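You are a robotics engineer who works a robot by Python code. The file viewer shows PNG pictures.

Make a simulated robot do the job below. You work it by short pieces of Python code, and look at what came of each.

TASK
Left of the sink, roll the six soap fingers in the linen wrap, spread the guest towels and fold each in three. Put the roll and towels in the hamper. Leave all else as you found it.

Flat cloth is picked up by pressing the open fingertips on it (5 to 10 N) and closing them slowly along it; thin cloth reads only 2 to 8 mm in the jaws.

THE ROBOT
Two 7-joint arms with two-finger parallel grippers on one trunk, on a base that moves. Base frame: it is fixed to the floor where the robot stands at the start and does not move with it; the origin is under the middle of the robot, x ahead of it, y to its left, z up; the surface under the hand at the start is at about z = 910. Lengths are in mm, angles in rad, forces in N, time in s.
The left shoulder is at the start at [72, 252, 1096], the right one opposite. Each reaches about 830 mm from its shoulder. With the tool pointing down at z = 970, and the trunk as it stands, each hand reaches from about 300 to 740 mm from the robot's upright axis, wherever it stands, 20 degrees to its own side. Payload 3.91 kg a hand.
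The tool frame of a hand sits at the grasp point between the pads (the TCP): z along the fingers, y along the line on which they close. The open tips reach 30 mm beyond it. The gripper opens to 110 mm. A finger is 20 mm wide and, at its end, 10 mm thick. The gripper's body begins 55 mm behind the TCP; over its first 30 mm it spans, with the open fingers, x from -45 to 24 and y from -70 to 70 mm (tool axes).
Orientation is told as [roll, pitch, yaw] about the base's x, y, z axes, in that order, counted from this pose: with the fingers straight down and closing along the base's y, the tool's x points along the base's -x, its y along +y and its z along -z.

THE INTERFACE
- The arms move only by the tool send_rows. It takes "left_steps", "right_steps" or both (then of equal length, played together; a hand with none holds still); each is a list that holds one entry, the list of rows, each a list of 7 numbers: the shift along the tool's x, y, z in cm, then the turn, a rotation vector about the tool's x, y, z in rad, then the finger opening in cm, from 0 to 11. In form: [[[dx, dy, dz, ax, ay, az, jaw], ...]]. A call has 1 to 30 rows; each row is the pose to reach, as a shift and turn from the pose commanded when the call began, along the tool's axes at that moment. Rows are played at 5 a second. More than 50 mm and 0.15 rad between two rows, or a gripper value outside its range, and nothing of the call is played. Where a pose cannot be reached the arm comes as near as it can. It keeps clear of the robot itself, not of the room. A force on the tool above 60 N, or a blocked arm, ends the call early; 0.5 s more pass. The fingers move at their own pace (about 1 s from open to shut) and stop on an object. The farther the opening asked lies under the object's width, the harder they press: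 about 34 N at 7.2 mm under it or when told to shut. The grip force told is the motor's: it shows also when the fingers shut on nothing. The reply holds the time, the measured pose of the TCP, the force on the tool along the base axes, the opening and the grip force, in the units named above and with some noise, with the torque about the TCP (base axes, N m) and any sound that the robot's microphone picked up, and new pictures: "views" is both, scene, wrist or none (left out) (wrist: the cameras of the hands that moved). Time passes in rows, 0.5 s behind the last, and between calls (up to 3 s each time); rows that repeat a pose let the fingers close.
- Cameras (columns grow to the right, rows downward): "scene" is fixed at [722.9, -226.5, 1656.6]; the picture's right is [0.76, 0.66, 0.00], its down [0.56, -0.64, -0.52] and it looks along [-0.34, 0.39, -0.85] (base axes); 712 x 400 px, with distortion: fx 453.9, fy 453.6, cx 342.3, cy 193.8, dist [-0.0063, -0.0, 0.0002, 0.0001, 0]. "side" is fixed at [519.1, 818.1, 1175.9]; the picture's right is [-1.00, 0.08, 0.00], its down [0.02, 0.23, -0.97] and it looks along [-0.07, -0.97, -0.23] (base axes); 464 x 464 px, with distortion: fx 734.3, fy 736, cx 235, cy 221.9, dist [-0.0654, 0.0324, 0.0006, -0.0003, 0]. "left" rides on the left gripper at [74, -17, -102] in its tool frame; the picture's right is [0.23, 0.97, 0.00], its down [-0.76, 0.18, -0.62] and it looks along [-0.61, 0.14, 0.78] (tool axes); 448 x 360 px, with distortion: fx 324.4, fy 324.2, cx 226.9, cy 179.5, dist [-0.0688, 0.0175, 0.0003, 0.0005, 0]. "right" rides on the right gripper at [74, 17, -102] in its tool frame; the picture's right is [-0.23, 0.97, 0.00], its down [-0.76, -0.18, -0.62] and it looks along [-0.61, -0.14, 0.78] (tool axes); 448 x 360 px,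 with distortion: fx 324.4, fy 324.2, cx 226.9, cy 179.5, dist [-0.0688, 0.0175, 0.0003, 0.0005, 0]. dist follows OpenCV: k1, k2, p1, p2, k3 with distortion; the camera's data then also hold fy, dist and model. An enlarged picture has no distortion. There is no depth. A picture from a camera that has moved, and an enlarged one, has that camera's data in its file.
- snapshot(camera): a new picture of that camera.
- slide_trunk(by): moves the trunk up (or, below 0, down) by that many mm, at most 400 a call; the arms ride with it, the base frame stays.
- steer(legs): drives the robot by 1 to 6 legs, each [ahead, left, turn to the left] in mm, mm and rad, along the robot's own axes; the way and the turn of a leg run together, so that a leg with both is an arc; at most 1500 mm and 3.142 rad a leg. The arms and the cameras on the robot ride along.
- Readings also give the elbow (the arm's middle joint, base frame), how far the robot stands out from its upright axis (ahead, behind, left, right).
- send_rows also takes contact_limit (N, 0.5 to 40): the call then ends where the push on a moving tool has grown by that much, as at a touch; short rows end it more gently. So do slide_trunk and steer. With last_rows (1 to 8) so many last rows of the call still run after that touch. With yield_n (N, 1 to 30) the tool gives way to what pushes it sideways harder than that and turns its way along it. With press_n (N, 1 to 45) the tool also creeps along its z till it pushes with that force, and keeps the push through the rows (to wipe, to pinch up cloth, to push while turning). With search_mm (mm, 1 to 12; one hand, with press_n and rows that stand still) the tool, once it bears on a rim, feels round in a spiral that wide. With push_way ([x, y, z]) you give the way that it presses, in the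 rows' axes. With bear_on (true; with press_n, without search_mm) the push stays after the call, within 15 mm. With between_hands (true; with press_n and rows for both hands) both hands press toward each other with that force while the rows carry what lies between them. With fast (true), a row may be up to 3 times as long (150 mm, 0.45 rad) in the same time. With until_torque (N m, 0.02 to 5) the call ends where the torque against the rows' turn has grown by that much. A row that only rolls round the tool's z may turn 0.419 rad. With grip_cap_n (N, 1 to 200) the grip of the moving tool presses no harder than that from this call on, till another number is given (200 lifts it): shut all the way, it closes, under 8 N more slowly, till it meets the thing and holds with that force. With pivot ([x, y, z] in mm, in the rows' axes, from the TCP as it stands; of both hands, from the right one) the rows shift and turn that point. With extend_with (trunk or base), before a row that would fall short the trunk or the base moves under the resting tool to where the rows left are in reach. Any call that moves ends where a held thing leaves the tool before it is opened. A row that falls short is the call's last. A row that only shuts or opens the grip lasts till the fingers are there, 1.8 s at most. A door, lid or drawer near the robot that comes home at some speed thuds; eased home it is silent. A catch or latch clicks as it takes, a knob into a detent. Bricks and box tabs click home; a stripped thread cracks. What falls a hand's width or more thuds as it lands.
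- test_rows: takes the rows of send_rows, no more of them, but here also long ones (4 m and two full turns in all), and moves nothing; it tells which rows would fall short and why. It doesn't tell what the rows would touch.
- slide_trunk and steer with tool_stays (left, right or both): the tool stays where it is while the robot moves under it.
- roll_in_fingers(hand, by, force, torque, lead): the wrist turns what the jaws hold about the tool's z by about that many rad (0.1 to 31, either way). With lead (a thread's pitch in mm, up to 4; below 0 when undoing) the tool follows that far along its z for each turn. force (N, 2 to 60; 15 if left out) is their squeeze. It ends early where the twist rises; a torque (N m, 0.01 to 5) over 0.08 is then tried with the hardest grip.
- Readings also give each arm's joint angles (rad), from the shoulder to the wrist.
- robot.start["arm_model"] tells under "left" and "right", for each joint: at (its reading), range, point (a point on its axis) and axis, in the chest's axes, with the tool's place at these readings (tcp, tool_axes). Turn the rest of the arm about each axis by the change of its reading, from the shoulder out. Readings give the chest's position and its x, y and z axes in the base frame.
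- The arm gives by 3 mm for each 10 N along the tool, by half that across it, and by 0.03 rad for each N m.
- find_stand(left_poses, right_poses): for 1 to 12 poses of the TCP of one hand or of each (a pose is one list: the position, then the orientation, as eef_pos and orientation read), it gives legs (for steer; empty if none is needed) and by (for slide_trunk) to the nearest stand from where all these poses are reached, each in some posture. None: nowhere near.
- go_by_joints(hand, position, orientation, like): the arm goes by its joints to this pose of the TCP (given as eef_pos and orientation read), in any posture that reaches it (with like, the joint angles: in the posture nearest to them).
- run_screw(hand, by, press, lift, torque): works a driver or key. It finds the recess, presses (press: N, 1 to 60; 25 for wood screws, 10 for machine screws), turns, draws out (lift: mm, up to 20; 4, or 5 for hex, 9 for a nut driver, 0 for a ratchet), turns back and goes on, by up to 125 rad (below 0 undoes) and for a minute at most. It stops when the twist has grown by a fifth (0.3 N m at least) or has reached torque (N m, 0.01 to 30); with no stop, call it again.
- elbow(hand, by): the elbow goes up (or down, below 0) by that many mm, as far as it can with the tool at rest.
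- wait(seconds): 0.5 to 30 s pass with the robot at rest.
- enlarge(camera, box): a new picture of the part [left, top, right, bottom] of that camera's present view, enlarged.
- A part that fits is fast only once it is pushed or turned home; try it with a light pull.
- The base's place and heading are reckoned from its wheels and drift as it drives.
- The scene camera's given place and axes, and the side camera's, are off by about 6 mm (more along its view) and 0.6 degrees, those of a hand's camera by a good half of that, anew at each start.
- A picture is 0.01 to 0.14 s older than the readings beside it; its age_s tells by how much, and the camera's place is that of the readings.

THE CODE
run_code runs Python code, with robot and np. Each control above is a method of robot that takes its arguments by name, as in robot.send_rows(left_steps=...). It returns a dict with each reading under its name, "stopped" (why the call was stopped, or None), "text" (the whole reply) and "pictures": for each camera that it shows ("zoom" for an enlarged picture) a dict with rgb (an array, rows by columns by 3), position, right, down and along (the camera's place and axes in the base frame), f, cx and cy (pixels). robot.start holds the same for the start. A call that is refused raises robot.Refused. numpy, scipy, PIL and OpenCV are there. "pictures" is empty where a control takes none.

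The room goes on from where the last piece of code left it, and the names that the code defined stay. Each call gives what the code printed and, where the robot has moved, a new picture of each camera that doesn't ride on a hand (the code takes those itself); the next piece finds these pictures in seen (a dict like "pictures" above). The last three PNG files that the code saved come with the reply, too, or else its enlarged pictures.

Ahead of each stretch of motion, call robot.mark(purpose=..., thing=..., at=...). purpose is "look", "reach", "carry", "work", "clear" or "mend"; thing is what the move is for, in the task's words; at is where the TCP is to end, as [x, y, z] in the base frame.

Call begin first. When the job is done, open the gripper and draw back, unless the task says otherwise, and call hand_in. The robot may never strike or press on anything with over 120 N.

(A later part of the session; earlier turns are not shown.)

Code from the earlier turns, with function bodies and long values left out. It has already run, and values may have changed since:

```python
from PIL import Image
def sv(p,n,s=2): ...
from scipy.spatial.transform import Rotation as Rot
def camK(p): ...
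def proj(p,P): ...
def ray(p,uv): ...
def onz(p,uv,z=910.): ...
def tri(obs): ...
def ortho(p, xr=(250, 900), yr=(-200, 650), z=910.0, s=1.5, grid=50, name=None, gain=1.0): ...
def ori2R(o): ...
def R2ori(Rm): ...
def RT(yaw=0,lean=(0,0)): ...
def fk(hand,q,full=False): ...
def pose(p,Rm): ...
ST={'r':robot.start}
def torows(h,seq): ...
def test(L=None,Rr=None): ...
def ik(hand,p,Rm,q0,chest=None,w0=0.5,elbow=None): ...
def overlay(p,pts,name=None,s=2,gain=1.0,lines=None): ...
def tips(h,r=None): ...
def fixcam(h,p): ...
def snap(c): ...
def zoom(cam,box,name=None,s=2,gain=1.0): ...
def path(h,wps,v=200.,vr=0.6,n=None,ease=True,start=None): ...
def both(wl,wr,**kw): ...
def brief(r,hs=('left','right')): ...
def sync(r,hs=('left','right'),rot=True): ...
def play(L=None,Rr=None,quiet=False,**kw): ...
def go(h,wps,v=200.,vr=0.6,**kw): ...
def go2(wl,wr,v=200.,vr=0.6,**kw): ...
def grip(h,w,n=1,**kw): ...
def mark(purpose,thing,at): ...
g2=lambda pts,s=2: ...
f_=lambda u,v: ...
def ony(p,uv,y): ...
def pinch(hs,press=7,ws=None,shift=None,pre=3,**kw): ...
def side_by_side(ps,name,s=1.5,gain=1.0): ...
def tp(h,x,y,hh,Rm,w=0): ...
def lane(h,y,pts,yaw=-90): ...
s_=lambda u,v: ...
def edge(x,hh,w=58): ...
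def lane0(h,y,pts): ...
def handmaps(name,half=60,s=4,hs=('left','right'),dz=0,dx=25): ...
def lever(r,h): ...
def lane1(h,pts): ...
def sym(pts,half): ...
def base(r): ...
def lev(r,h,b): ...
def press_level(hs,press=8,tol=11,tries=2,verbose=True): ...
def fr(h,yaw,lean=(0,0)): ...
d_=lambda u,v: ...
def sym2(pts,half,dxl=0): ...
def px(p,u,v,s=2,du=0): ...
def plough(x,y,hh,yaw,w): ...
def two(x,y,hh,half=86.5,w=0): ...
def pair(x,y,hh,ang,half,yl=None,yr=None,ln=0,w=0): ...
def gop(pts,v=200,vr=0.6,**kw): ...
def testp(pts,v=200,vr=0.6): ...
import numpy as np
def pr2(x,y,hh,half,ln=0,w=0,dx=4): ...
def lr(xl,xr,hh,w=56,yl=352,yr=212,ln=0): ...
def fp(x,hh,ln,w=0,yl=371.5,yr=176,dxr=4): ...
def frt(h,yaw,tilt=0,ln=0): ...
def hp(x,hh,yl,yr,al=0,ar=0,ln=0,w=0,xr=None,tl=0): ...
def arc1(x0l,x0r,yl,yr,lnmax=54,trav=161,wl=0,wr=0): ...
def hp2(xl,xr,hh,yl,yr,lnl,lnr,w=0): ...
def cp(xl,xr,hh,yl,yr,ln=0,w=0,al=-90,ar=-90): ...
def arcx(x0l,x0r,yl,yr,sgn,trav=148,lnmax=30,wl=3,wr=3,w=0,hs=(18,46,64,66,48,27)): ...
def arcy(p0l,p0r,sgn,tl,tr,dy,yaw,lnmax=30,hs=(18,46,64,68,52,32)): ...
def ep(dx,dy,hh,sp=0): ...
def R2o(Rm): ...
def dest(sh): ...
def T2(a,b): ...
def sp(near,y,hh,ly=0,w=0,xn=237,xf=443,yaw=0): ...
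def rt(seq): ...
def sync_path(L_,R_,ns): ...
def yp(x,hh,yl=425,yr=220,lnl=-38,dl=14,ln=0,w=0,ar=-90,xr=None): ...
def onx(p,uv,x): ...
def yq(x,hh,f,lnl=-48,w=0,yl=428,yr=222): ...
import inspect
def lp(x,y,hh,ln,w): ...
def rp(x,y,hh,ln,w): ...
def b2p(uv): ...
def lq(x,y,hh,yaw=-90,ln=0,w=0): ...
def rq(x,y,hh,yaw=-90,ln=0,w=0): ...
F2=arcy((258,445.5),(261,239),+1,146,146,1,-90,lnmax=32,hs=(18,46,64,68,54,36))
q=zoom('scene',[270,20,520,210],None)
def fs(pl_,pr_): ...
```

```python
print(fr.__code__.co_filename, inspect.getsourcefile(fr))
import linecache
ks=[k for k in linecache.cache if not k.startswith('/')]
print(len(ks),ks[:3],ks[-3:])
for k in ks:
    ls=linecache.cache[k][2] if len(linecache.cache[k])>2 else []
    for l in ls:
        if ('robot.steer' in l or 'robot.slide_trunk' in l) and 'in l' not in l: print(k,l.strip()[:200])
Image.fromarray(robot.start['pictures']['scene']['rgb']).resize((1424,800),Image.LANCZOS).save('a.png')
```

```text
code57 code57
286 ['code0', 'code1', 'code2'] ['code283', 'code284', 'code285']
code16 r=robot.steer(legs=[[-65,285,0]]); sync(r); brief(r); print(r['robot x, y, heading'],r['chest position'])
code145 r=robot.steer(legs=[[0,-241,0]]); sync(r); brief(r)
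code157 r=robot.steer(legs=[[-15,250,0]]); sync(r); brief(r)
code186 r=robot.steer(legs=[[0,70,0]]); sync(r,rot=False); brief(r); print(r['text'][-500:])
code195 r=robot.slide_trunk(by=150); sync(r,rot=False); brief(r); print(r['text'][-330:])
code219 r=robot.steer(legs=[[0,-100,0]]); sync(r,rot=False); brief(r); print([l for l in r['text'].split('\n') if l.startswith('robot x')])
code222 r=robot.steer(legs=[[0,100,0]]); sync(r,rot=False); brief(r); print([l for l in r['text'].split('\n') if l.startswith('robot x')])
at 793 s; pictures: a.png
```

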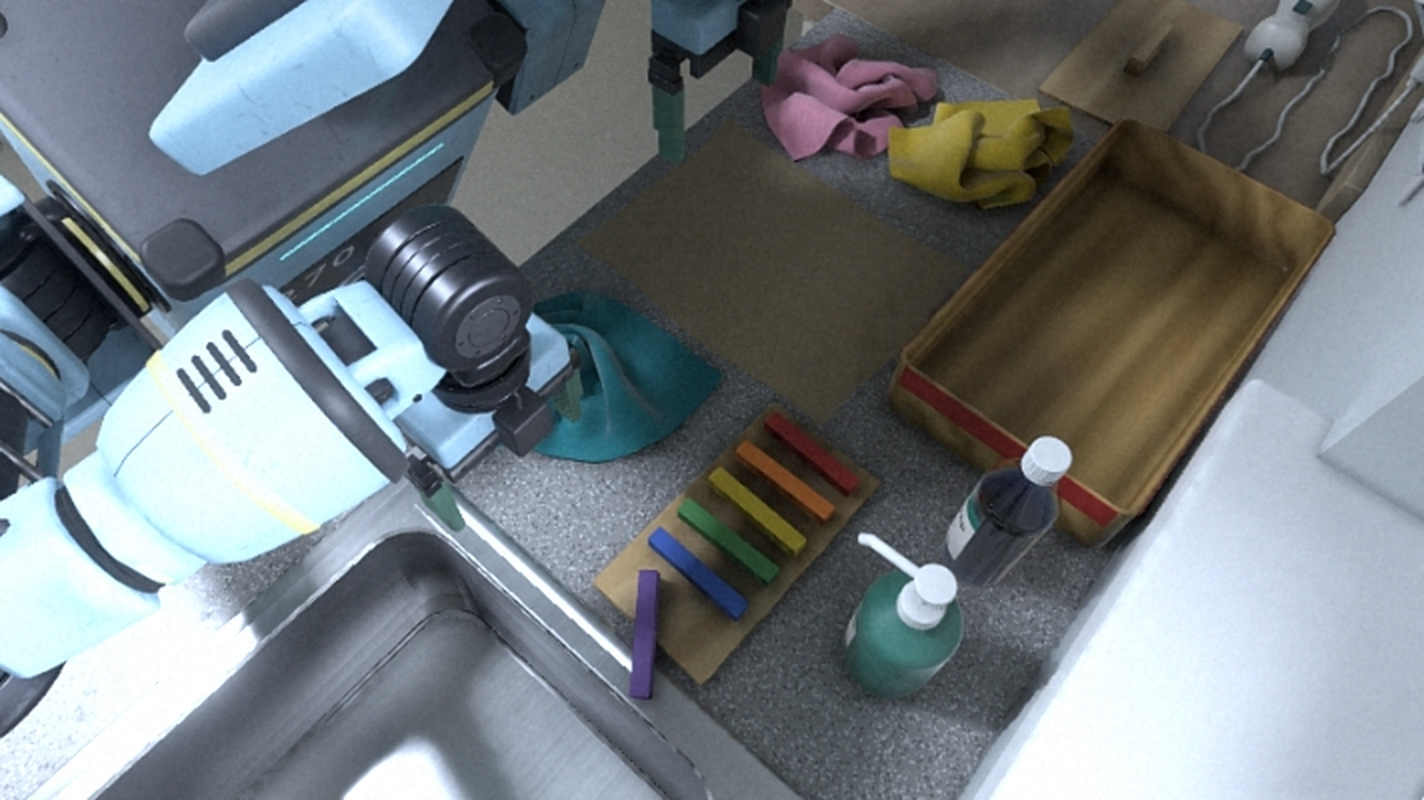

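```python
from scipy.optimize import least_squares
AM=robot.start['arm_model']
def fk(h,q_,full=False):
    m=AM[h]; Rm=np.eye(3); t=np.zeros(3); P=[]
    for i in range(7):
        pt=np.array(m['point'][i]); ax=np.array(m['axis'][i]); ax=ax/np.linalg.norm(ax)
        P.append(Rm@pt+t)
        Ri=Rot.from_rotvec(ax*(q_[i]-m['at'][i])).as_matrix()
        t=t+Rm@(pt-Ri@pt); Rm=Rm@Ri
    p_=Rm@np.array(m['tcp'])+t; R_=Rm@np.array(m['tool_axes']).T
    return (p_,R_,P) if full else (p_,R_)
def chest(bx,by,tr):
    cx=np.interp(tr,[-100,0,100],[76,54.3,26.1]); cz=np.interp(tr,[-100,0,100],[1004,1105.9,1209.3]); pit=np.radians(np.interp(tr,[-100,0,100],[38.5,30.06,19.1]))
    return np.array([bx+cx,by,cz]),Rot.from_euler('y',pit).as_matrix()
r=ST['r']; c0,Rc0=chest(-85.7,354,100)
for h in ('left','right'):
    p_,R_=fk(h,r[h+'_joint angles']); print(h,c0+Rc0@p_,r[h+'_eef_pos'],Rot.from_matrix((Rc0@R_).T@ori2R(r[h+'_orientation'])).magnitude())
def ik(h,pose,st,q0):
    c0,Rc0=chest(*st); pt=Rc0.T@(pose[0]-c0); Rt_=Rc0.T@pose[1]; rg=np.array(AM[h]['range']); lo=rg[:,0]+.04; hi=rg[:,1]-.04; lo[3]=0.2
    q0=np.clip(np.array(q0,float),lo+1e-3,hi-1e-3)
    def res(q_):
        p_,R_=fk(h,q_); return np.r_[(p_-pt),300*Rot.from_matrix(R_@Rt_.T).as_rotvec(),0.3*(q_-q0)]
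    s=least_squares(res,q0,bounds=(lo,hi),max_nfev=60); return np.linalg.norm(s.fun[:6]),s.x
for st in [(-85.7,354,100),(-8,354,100),(-8,354,0),(-8,354,-60)]:
    for ln in (0,-10,-20,-28):
        xm=None; qs={h:np.array(r[h+'_joint angles']) for h in ('left','right')}; qs['left'][6]+=1.5; qs['right'][6]+=1.5
        for x in range(560,800,10):
            ok=True
            for h,y,t in(('left',440,6),('right',268,-6)):
                e,q_=ik(h,tp(h,x,y,14,fr(h,-180,(ln,t)),0),st,qs[h]); qs[h]=q_
                if e>2: ok=False
            if ok: xm=x; qq=(np.round(qs['left'],2),np.round(qs['right'],2))
            elif xm: break
        print(st,ln,xm,qq if xm else '')
```

```text
left [420.68 449.05 968.3 ] [421.0, 447.0, 968.3] 0.0026220867482216552
right [424.08 241.68 974.55] [423.6, 239.9, 973.9] 0.0017886552257173802
(-85.7, 354, 100) 0 580 (array([ 1.85, -0.07, -1.83,  0.35,  1.88, -1.4 , -2.74]), array([ 1.87, -0.05, -1.86,  0.38, -1.23,  1.39,  0.41]))
(-85.7, 354, 100) -10 620 (array([ 1.83, -0.14, -1.81,  0.2 ,  1.81, -1.26, -2.81]), array([ 1.84, -0.09, -1.8 ,  0.3 , -1.35,  1.25,  0.37]))
(-85.7, 354, 100) -20 650 (array([ 1.86, -0.03, -1.89,  0.45,  1.75, -1.04, -2.65]), array([ 1.83, -0.  , -1.75,  0.48, -1.53,  1.07,  0.5 ]))
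(-85.7, 354, 100) -28 680 (array([ 1.83, -0.08, -1.95,  0.35,  1.76, -0.9 , -2.68]), array([ 1.79, -0.04, -1.65,  0.39, -1.68,  0.95,  0.48]))
(-8, 354, 100) 0 660 (array([ 1.83, -0.14, -1.75,  0.2 ,  1.8 , -1.43, -2.82]), array([ 1.84, -0.09, -1.78,  0.29, -1.3 ,  1.42,  0.37]))
(-8, 354, 100) -10 700 (array([ 1.83, -0.14, -1.83,  0.2 ,  1.82, -1.25, -2.81]), array([ 1.82, -0.13, -1.69,  0.2 , -1.44,  1.27,  0.32]))
(-8, 354, 100) -20 730 (array([ 1.85, -0.06, -1.9 ,  0.39,  1.77, -1.05, -2.69]), array([ 1.81, -0.03, -1.64,  0.42, -1.62,  1.1 ,  0.47]))
(-8, 354, 100) -28 760 (array([ 1.8 , -0.14, -1.94,  0.2 ,  1.81, -0.91, -2.77]), array([ 1.77, -0.09, -1.56,  0.3 , -1.74,  0.96,  0.42]))
(-8, 354, 0) 0 680 (array([ 2.19, -0.  , -1.65,  0.49,  1.76, -1.58, -2.65]), array([ 2.21,  0.01, -1.68,  0.5 , -1.34,  1.57,  0.49]))
(-8, 354, 0) -10 720 (array([ 2.19, -0.02, -1.69,  0.45,  1.72, -1.41, -2.68]), array([ 2.19, -0.01, -1.63,  0.46, -1.47,  1.43,  0.47]))
(-8, 354, 0) -20 760 (array([ 2.18, -0.05, -1.74,  0.39,  1.7 , -1.23, -2.7 ]), array([ 2.15, -0.04, -1.55,  0.4 , -1.63,  1.27,  0.44]))
(-8, 354, 0) -28 790 (array([ 2.17, -0.07, -1.8 ,  0.34,  1.69, -1.08, -2.71]), array([ 2.12, -0.06, -1.48,  0.36, -1.76,  1.14,  0.43]))
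(-8, 354, -60) 0 690 (array([ 2.36, -0.08, -1.58,  0.33,  1.73, -1.7 , -2.72]), array([ 2.35, -0.07, -1.45,  0.32, -1.53,  1.72,  0.42]))
(-8, 354, -60) -10 730 (array([ 2.36, -0.11, -1.6 ,  0.25,  1.68, -1.53, -2.78]), array([ 2.34, -0.11, -1.42,  0.24, -1.63,  1.56,  0.36]))
(-8, 354, -60) -20 770 (array([ 2.35, -0.14, -1.65,  0.2 ,  1.67, -1.35, -2.81]), array([ 2.34, -0.13, -1.49,  0.2 , -1.62,  1.37,  0.33]))
(-8, 354, -60) -28 790 (array([ 2.36,  0.01, -1.72,  0.51,  1.62, -1.18, -2.62]), array([ 2.3 ,  0.01, -1.47,  0.51, -1.76,  1.25,  0.51]))
at 793 s; pictures: none, as the robot has not moved
```

```python
q=zoom('scene',[430,40,690,290],None)
i1=ortho(q,xr=(540,850),yr=(190,680),z=990,s=2,grid=20,gain=1.4)
i2=ortho(q,xr=(540,850),yr=(190,680),z=915,s=2,grid=20,gain=1.4)
W=Image.new('RGB',(i1.width,i1.height*2)); W.paste(i1,(0,0)); W.paste(i2,(0,i1.height)); W.save('a.png')
q=zoom('scene',[290,190,450,340],None)
ortho(q,xr=(470,660),yr=(-110,190),z=945,s=3.5,grid=20,gain=1.2,name='b.png')
z=zoom('side',[70,210,210,350],'c.png',s=1.6)
print(ony(z,np.array([[0,0]]),35))
```

```text
[[ 638.59   35.   1008.24]]
at 793 s; pictures: a.png, b.png, c.png
```

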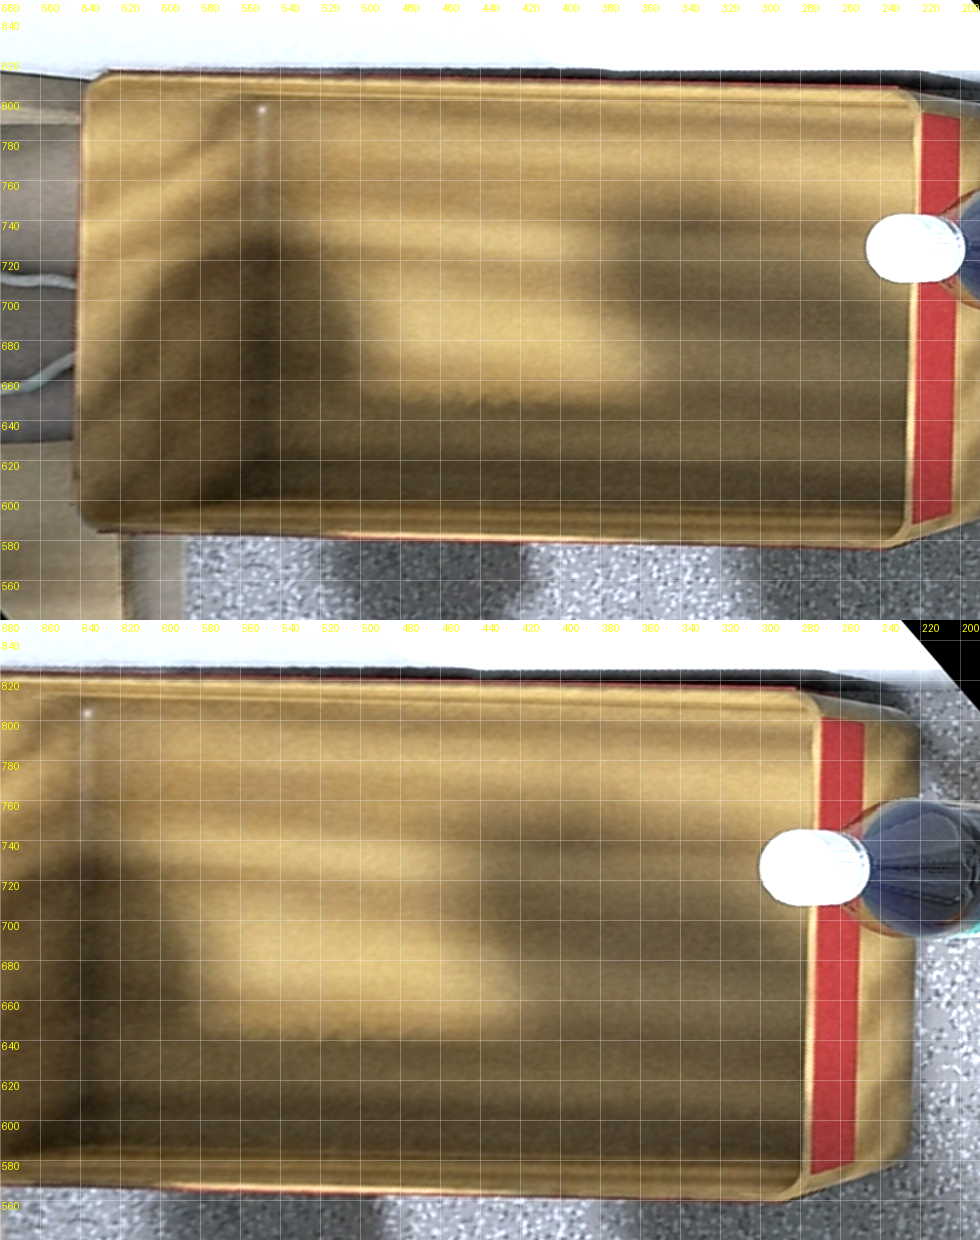

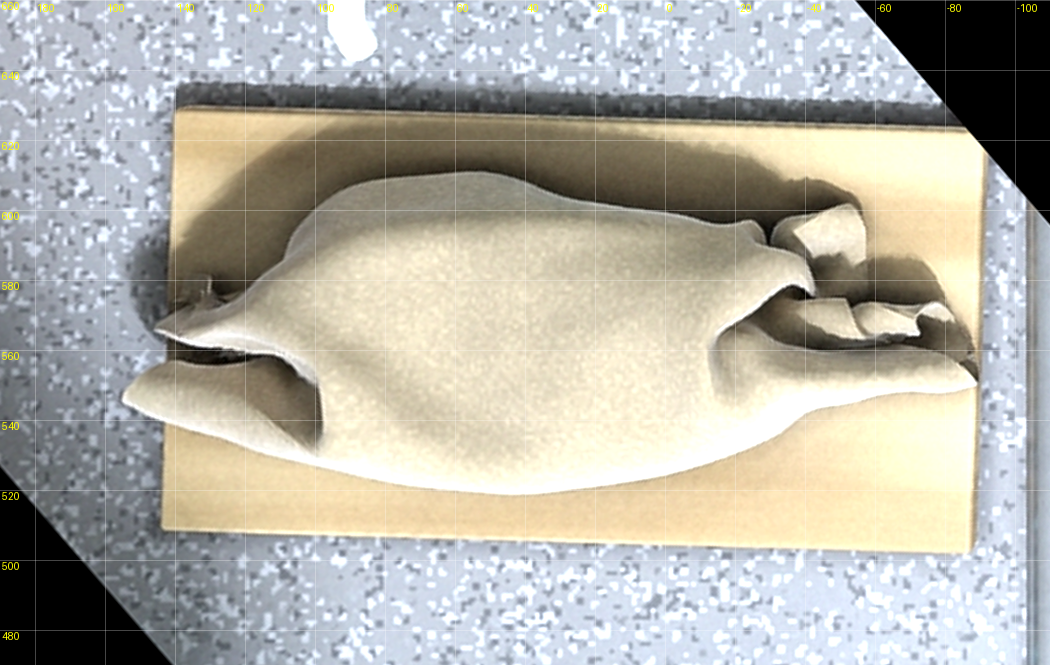

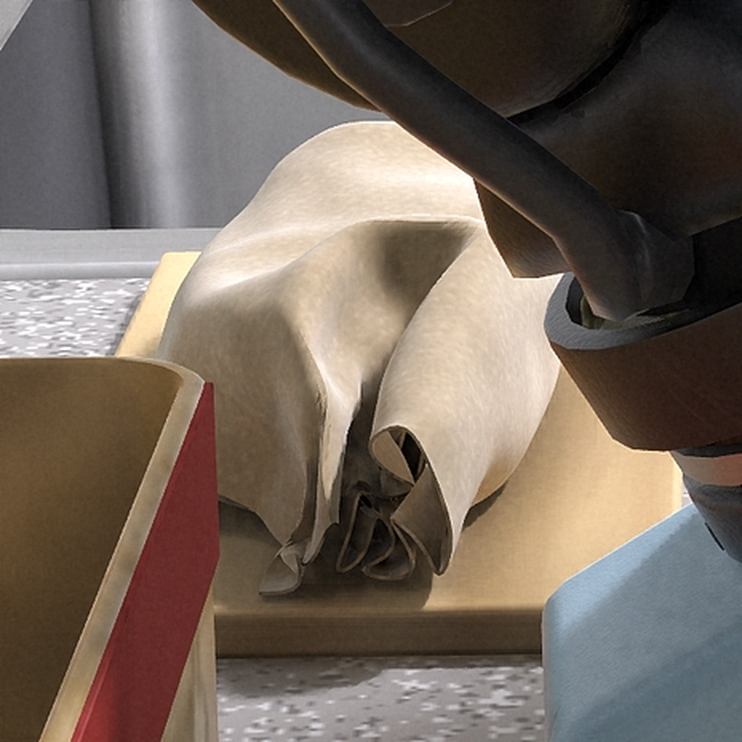

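```python
def cy(xl,xr,yl,yr,hh,ln=0,w=0,t=6,al=-180,ar=-180): return (tp('left',xl,yl,hh,fr('left',al,(ln,t)),w),tp('right',xr,yr,hh,fr('right',ar,(ln,-t)),w))
def chk(pts,st,q0=None):
    qs=q0 or {'left':np.array([2.18,-.05,-1.74,.6,1.7,-1.23,-2.7]),'right':np.array([2.15,-.04,-1.55,.6,-1.63,1.27,.44])}
    for pr_ in pts:
        s=''
        for h,po in zip(('left','right'),pr_):
            e,q_=ik(h,po,st,qs[h]); qs[h]=q_; s+=f' {h} e{e:.1f} {np.round(q_,2).tolist()}'
        print(np.round(pr_[0][0]),s)
for st in [(-15,375,0)]:
  for ln in (-16,-20):
    print(st,ln)
    chk([cy(734,740,513,343,17,ln),cy(734,740,534,322,17,ln),cy(734,740,534,322,70,ln),cy(734,740,534,322,110,ln),cy(640,646,513,343,145,ln)],st)
print('pick'); chk([cy(378,384,434,250,10,0),cy(378,384,434,250,145,0)],(-85.7,354,0))
print('teal'); chk([cy(352,368,140,-50,10,0),cy(352,368,140,-50,145,0)],(-15,46,0))
print('pink'); 
for bx in (-15,-45,-70): chk([cy(235,254,140,-65,10,0),cy(235,254,140,-65,145,0)],(bx,40,0))
```

```text
(-15, 375, 0) -16
[726. 516. 956.]  left e0.0 [2.22, 0.15, -1.75, 0.65, 1.71, -1.29, -2.65] right e10.8 [2.16, -0.21, -1.5, 0.2, -1.64, 1.33, 0.41]
[726. 537. 956.]  left e0.0 [2.22, 0.21, -1.75, 0.69, 1.71, -1.28, -2.66] right e5.6 [2.16, -0.18, -1.47, 0.2, -1.66, 1.34, 0.38]
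[ 726.  537. 1009.]  left e0.0 [2.29, 0.17, -1.73, 0.61, 1.74, -1.37, -2.71] right e10.6 [2.24, -0.18, -1.43, 0.2, -1.67, 1.42, 0.38]
[ 726.  537. 1049.]  left e0.0 [2.34, 0.11, -1.71, 0.48, 1.76, -1.45, -2.77] right e16.7 [2.3, -0.18, -1.39, 0.2, -1.69, 1.47, 0.38]
[ 632.  516. 1084.]  left e0.0 [2.48, 0.41, -1.7, 1.23, 1.75, -1.46, -2.33] right e0.0 [2.32, 0.13, -1.38, 1.0, -1.65, 1.62, 0.87]
(-15, 375, 0) -20
[724. 516. 955.]  left e0.0 [2.23, 0.23, -1.77, 0.82, 1.66, -1.2, -2.55] right e0.0 [2.16, -0.16, -1.55, 0.32, -1.63, 1.28, 0.49]
[724. 537. 955.]  left e0.0 [2.24, 0.28, -1.77, 0.85, 1.66, -1.2, -2.57] right e0.0 [2.16, -0.05, -1.56, 0.5, -1.64, 1.28, 0.55]
[ 724.  537. 1008.]  left e0.0 [2.31, 0.25, -1.74, 0.79, 1.7, -1.29, -2.6] right e0.0 [2.24, -0.11, -1.53, 0.35, -1.61, 1.36, 0.47]
[ 724.  537. 1048.]  left e0.0 [2.36, 0.22, -1.72, 0.71, 1.72, -1.36, -2.65] right e4.3 [2.3, -0.18, -1.5, 0.2, -1.61, 1.41, 0.39]
[ 630.  516. 1083.]  left e0.0 [2.5, 0.45, -1.72, 1.32, 1.71, -1.4, -2.28] right e0.0 [2.37, 0.17, -1.49, 1.1, -1.61, 1.52, 0.94]
pick
[378. 437. 950.]  left e0.0 [2.42, 0.5, -1.83, 1.89, 1.83, -1.31, -1.81] right e0.0 [2.26, 0.6, -1.62, 1.9, -1.41, 1.47, 1.3]
[ 378.  437. 1085.]  left e0.0 [2.6, 0.48, -1.67, 1.75, 2.06, -1.55, -1.89] right e0.0 [2.46, 0.55, -1.49, 1.75, -1.18, 1.68, 1.26]
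teal
[352. 143. 950.]  left e0.0 [2.48, 0.6, -1.82, 2.26, 1.8, -1.27, -1.55] right e0.0 [2.31, 0.63, -1.63, 2.21, -1.4, 1.42, 1.57]
[ 352.  143. 1085.]  left e0.0 [2.67, 0.6, -1.61, 2.1, 2.13, -1.5, -1.65] right e0.0 [2.52, 0.6, -1.44, 2.05, -1.08, 1.63, 1.5]
pink
[235. 143. 950.]  left e34.6 [2.22, 0.51, -1.48, 2.47, 1.78, -1.52, -1.18] right e24.6 [2.93, 0.44, -2.13, 2.47, -1.1, 0.87, 1.65]
[ 235.  143. 1085.]  left e0.0 [2.47, 0.57, -1.17, 2.41, 2.2, -1.63, -1.18] right e0.0 [2.93, 0.67, -1.66, 2.37, -0.81, 1.33, 1.62]
[235. 143. 950.]  left e14.0 [2.21, 0.58, -1.49, 2.47, 1.74, -1.51, -1.25] right e3.1 [2.58, 0.62, -1.84, 2.47, -1.32, 1.19, 1.77]
[ 235.  143. 1085.]  left e0.0 [2.45, 0.59, -1.22, 2.34, 2.15, -1.65, -1.29] right e0.0 [2.78, 0.67, -1.57, 2.3, -0.9, 1.43, 1.62]
[235. 143. 950.]  left e0.0 [2.51, 0.61, -1.79, 2.46, 1.79, -1.24, -1.35] right e0.0 [2.34, 0.67, -1.63, 2.41, -1.39, 1.39, 1.73]
[ 235.  143. 1085.]  left e0.0 [2.71, 0.64, -1.53, 2.28, 2.2, -1.47, -1.5] right e0.0 [2.56, 0.65, -1.4, 2.23, -1.0, 1.59, 1.65]
at 793 s; pictures: none, as the robot has not moved
```

```python
chk([cy(734,740,498,328,17,-22),cy(734,740,519,307,17,-22),cy(734,740,519,307,75,-22),cy(720,726,519,307,120,-22)],(-12,372,0))
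mark('clear','yellow guest towel',(384,245,1085))
pts=[(lq(407,446.5,38,-90,40),rq(410,240,38,-90,40)),(lq(413,446.5,42,-90,39,26),rq(416,240,42,-90,39,26)),(lq(430,446,66,-92,28,34),rq(433,240,66,-92,28,34)),
     cy(412,418,446,243,112,10,46,3,-135,-135),cy(378,384,445,245,142,0,56)]
print(testp(pts,v=150,vr=0.7))
```

```text
[723. 501. 955.]  left e0.0 [2.24, 0.24, -1.78, 0.9, 1.62, -1.17, -2.47] right e0.0 [2.16, -0.0, -1.58, 0.62, -1.68, 1.25, 0.64]
[723. 522. 955.]  left e0.0 [2.25, 0.29, -1.78, 0.93, 1.63, -1.16, -2.49] right e0.0 [2.16, 0.07, -1.58, 0.7, -1.68, 1.25, 0.65]
[ 723.  522. 1013.]  left e0.0 [2.32, 0.27, -1.75, 0.87, 1.67, -1.26, -2.54] right e0.0 [2.25, 0.03, -1.55, 0.62, -1.64, 1.34, 0.6]
[ 709.  522. 1058.]  left e0.0 [2.4, 0.29, -1.73, 0.92, 1.69, -1.33, -2.52] right e0.0 [2.32, 0.06, -1.53, 0.68, -1.62, 1.41, 0.63]
(17, 'every row is in reach')
at 793 s; pictures: scene, side
```

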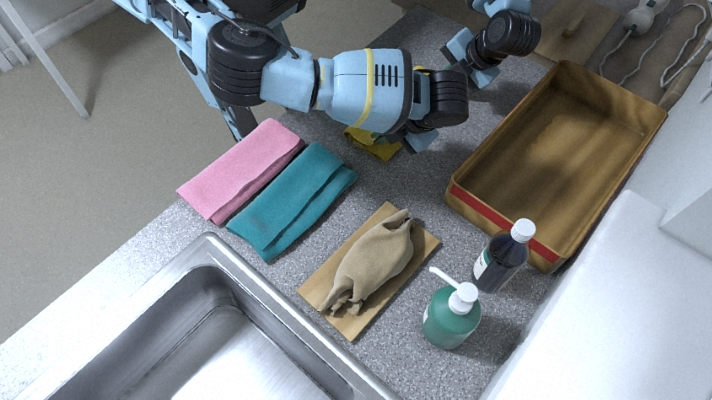

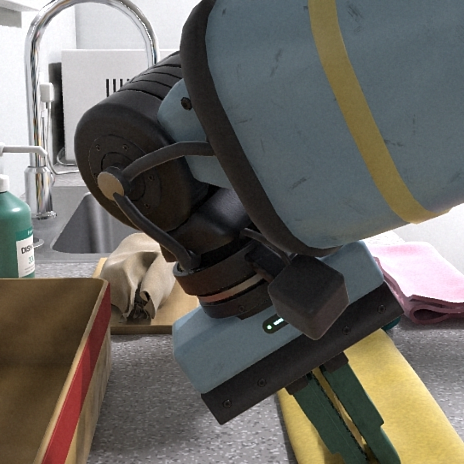

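```python
r=gop(pts,v=150,vr=0.7)
q=zoom('scene',[270,20,520,210],None)
im=ortho(q,xr=(270,520),yr=(170,540),z=925,s=2.6,grid=50,name='b.png',gain=1.2)
handmaps('a.png',half=100,s=3.2,dz=15,dx=0)
z=zoom('side',[200,280,464,464],'c.png',s=1.4)
```

```text
left p [379.6, 448.8, 1079.3] o [0.086, 0.0, -3.138] F [0.4, 0.1, -0.6] w 55.3 g 0.0 q [2.2, 0.52, -1.75, 1.79, 1.84, -1.4, -1.91]
right p [384.3, 241.7, 1083.9] o [-0.096, 0.003, 3.136] F [0.2, -0.4, 0.0] w 56.9 g 0.1 q [2.42, 0.5, -2.03, 1.79, -1.12, 1.22, 1.12]
TEXT ["left joints allow a turn about the tool's z of: [1.047, -5.411]", "right joints allow a turn about the tool's z of: [2.269, -4.189]"]
at 797 s; pictures: scene, side, b.png, a.png, c.png
```

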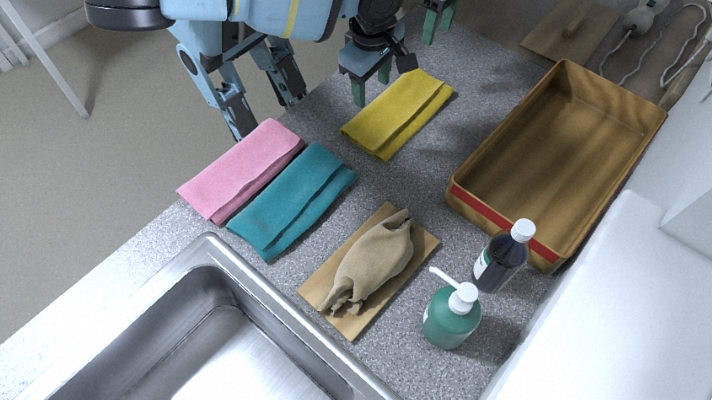

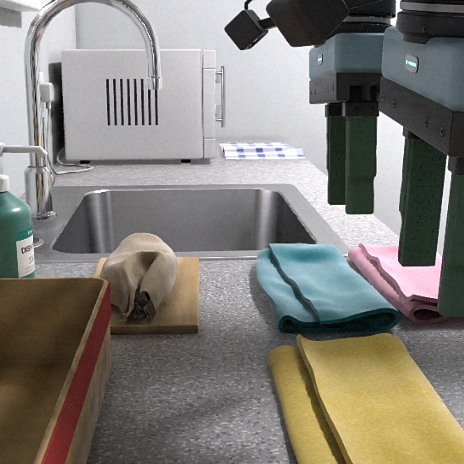

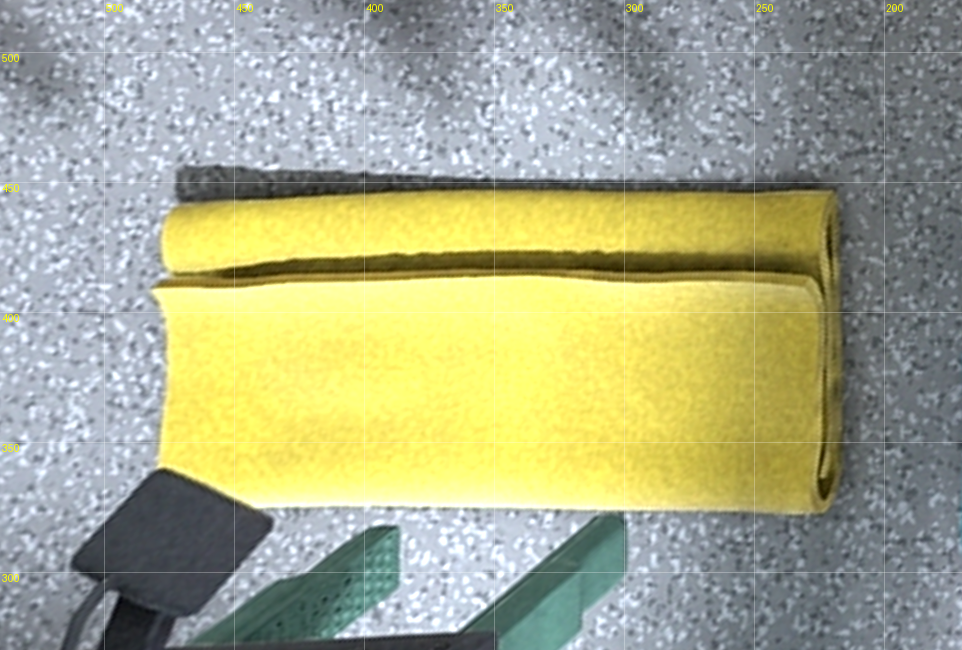

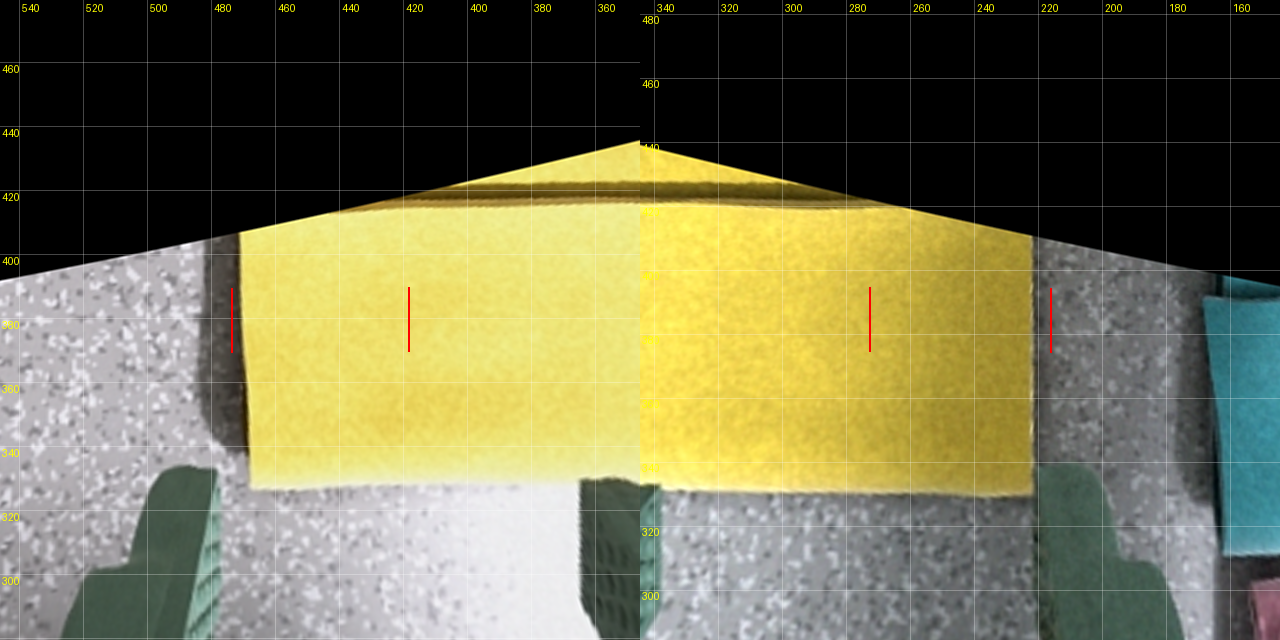

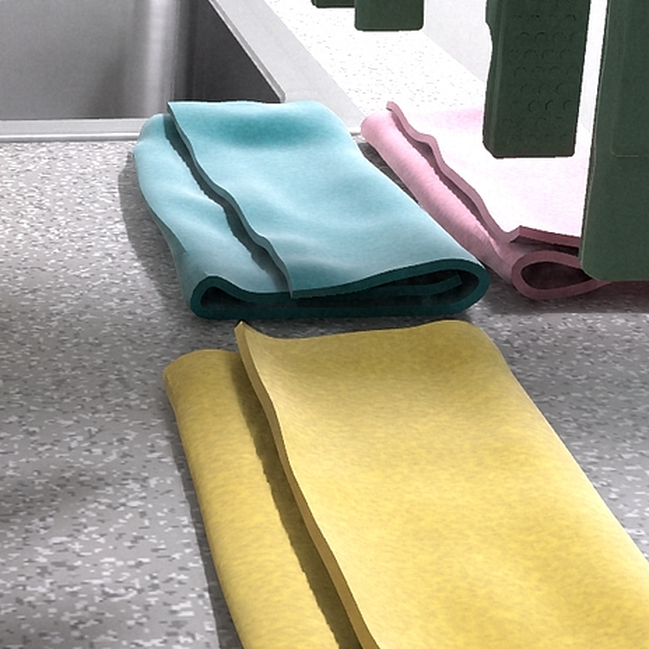

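```python
mark('reach','yellow guest towel',(384,242,985))
r=robot.slide_trunk(by=-100); sync(r,rot=False); brief(r); print(r['text'][-330:])
handmaps('a.png',half=70,s=4.5,dz=12,dx=0)
```

```text
left p [382.2, 448.9, 986.7] o [0.086, 0.005, -3.138] F [0.1, 0.0, -0.4] w 55.3 g 0.1 q [2.0, 0.52, -1.25, 1.89, 1.61, -1.77, -1.78]
right p [384.5, 242.4, 986.8] o [-0.093, -0.002, 3.135] F [0.3, -0.4, 0.1] w 56.9 g 0.0 q [2.26, 0.6, -1.57, 1.89, -1.37, 1.54, 1.3]
STOPPED the arm was blocked (left forearm on something outside, left, 1.02 m up); the commanded pose is now the measured one
TEXT ['the left forearm leant on something, up to 50 N', 'hardest press of base, trunk or arm so far: 46 N', 'stops so far: 1', 'stopped: the arm was blocked (left forearm on something outside, left, 1.02 m up); the commanded pose is now the measured one']
0, 480.0]
chest position: [-30.5, 353.6, 1113.4]
chest axes: [[0.8702, -0.0031, -0.4926], [0.0036, 1.0, 0.0001], [0.4926, -0.0019, 0.8702]]
hardest press of base, trunk or arm so far: 46 N
stops so far: 1
stopped: the arm was blocked (left forearm on something outside, left, 1.02 m up); the commanded pose is now the measured one
at 800 s; hardest press of base, trunk or arm so far: 46 N; pictures: scene, side, a.png
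```

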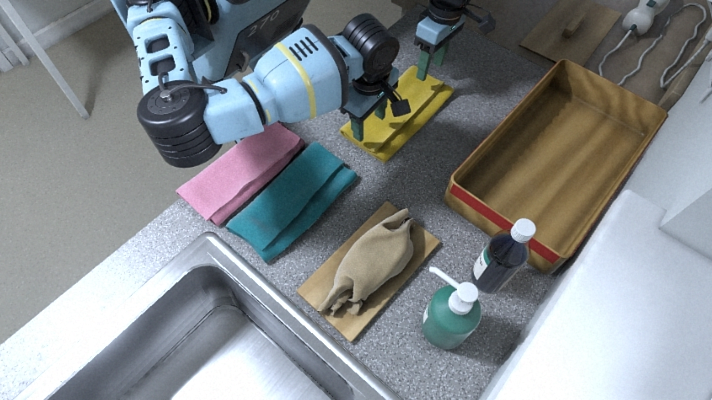

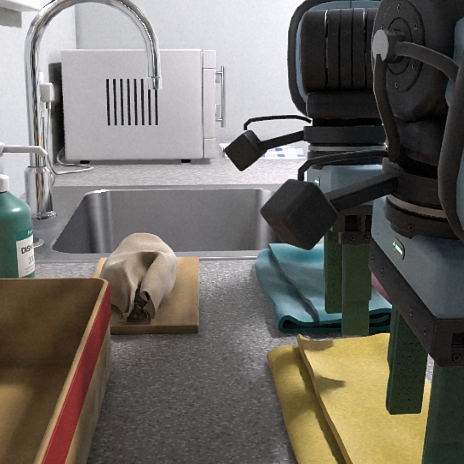

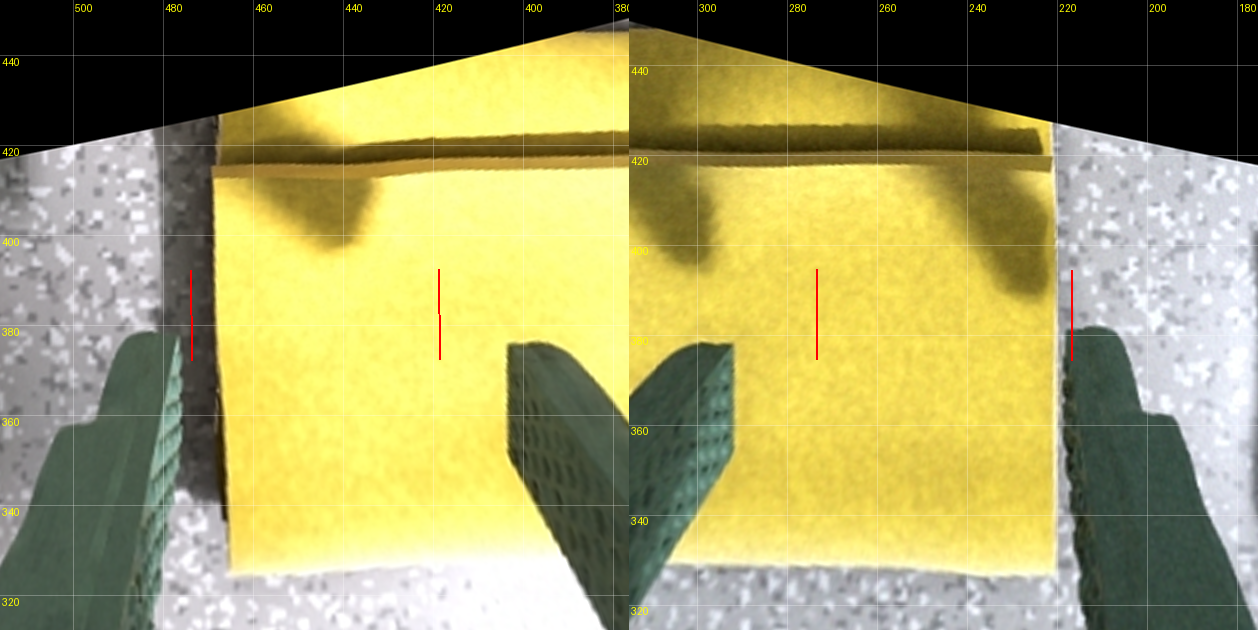

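```python
print(r['text'])
for h in ('left','right'):
    p_,R_,P=fk(h,r[h+'_joint angles'],True); c0=np.array(r['chest position']); Rc0=np.array(r['chest axes']).T
    print(h,[np.round(c0+Rc0@x).tolist() for x in P])
q=zoom('scene',[330,0,600,110],'a.png',s=1.6,gain=1.4)
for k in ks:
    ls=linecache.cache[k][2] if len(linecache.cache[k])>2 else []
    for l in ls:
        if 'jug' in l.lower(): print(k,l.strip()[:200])
```

```text
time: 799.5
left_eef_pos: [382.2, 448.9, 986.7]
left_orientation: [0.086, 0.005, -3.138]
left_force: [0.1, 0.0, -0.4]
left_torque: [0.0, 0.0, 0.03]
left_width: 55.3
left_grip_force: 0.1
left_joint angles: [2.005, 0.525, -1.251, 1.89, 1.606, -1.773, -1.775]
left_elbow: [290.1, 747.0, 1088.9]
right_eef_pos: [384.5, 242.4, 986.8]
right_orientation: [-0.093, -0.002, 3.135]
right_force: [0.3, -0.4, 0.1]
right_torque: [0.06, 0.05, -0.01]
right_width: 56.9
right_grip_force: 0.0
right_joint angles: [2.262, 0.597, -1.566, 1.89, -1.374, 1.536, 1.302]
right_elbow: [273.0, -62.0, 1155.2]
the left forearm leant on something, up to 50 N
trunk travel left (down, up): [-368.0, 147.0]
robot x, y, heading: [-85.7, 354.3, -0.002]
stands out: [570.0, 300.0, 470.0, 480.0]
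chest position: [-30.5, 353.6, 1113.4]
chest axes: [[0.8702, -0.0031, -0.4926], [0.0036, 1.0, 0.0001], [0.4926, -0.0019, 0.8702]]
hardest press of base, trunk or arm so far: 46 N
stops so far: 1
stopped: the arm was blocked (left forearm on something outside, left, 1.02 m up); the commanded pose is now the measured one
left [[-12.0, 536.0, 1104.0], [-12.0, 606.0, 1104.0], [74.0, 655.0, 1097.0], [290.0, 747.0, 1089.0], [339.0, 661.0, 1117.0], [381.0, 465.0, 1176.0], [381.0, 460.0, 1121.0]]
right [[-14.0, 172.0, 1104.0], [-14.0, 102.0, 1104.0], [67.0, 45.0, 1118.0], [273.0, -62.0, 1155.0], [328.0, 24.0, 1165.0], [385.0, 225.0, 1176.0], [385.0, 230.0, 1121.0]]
at 800 s; hardest press of base, trunk or arm so far: 46 N; pictures: a.png
```

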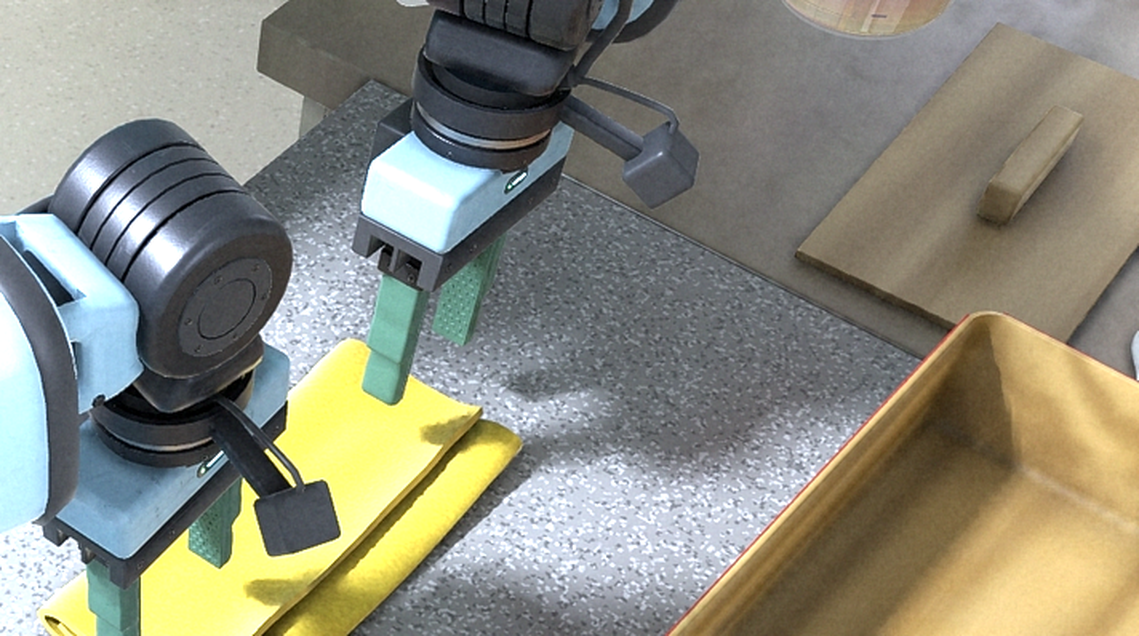

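```python
mark('mend','left elbow clear of the jug',r['left_eef_pos'])
r=robot.elbow(hand='left',by=90); sync(r,rot=False); brief(r,('left',)); print(r['left_elbow'])
q=zoom('scene',[380,0,560,60],'a.png',s=1.6,gain=1.4)
s0=robot.start['pictures']['scene']['rgb']
Image.fromarray(s0[0:60,380:560]).resize((1140,380),Image.LANCZOS).save('b.png')
print(proj(snap('scene'),np.array([[245,800,912],[245,740,912],[300,760,912],[245,800,1020]],float)))
```

```text
left p [382.3, 449.4, 986.7] o [0.084, 0.005, -3.138] F [0.3, -0.2, -0.6] w 55.3 g 0.0 q [2.32, 0.56, -1.64, 1.89, 1.8, -1.48, -1.81]
TEXT ['hardest press of base, trunk or arm so far: 46 N', 'stops so far: 1']
[277.9, 756.0, 1171.8]
[[459.71  -9.78]
 [446.97   0.95]
 [469.14   6.09]
 [469.37 -49.45]]
at 801 s; hardest press of base, trunk or arm so far: 46 N; pictures: scene, side, a.png, b.png
```

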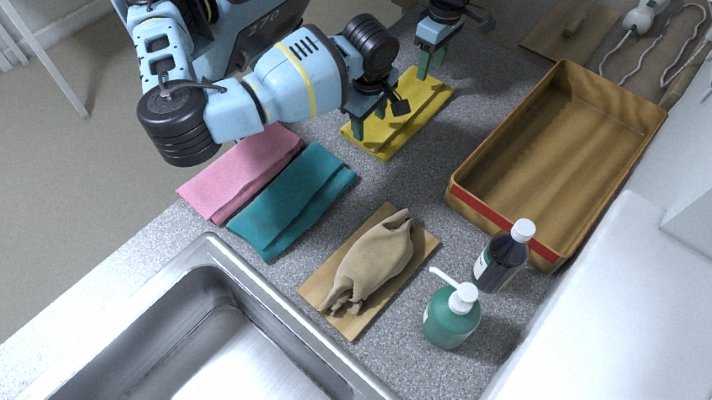

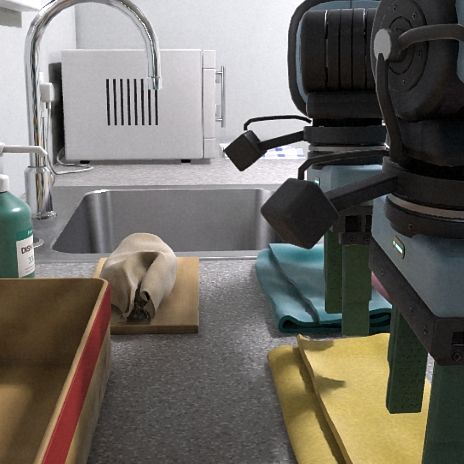

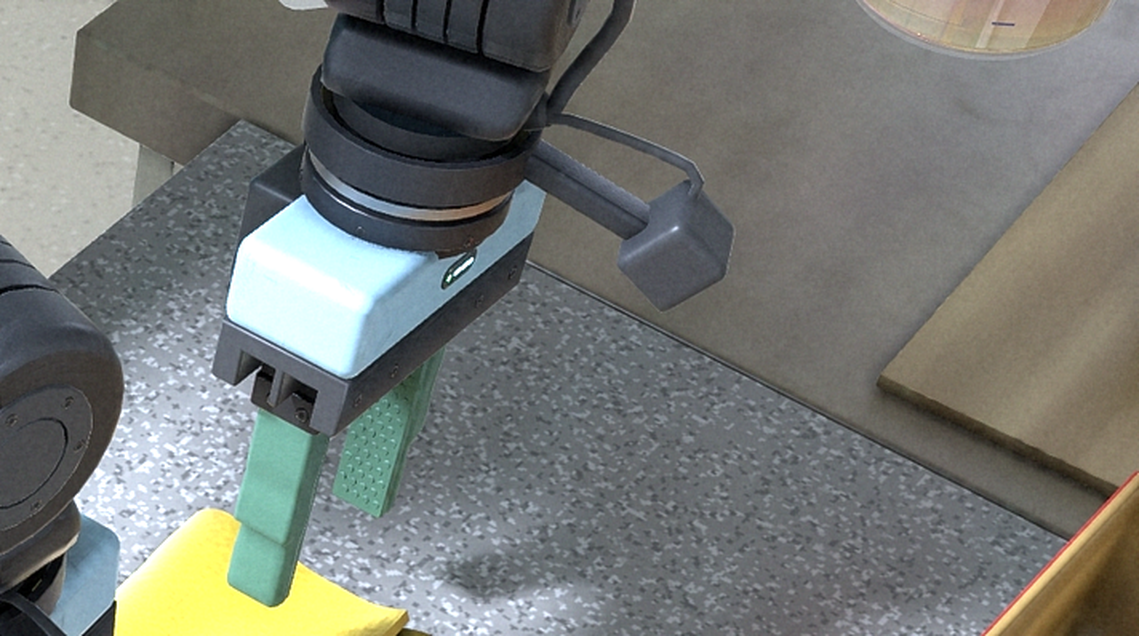

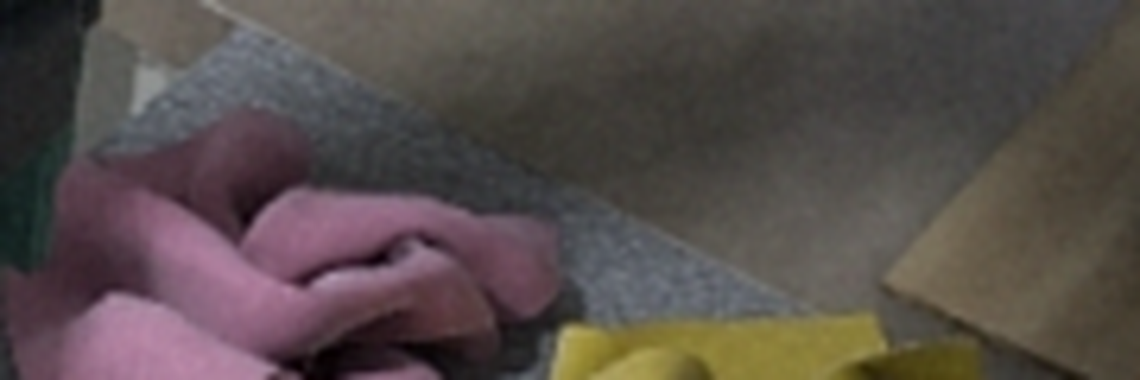

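```python
q=zoom('scene',[330,0,640,4],'a.png',s=1.6,gain=1.2)
import os
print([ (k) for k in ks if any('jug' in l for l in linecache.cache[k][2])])
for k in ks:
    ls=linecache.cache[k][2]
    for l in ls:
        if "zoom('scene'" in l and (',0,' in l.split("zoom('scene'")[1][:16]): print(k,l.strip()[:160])
```

```text
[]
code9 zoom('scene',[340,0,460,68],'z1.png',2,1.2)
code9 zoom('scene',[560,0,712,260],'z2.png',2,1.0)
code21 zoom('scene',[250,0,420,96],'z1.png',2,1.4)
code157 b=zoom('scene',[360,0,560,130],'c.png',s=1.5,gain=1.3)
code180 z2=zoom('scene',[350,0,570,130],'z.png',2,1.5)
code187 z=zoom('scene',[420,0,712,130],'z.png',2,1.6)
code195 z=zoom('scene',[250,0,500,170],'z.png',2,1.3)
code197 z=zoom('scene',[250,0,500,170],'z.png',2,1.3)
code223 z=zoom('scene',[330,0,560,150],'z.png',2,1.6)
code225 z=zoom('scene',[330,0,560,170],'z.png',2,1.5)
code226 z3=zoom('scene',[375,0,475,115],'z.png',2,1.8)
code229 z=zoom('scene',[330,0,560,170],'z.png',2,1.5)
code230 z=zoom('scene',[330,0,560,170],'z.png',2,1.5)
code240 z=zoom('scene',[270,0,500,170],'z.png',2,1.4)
at 801 s; hardest press of base, trunk or arm so far: 46 N; pictures: a.png
```

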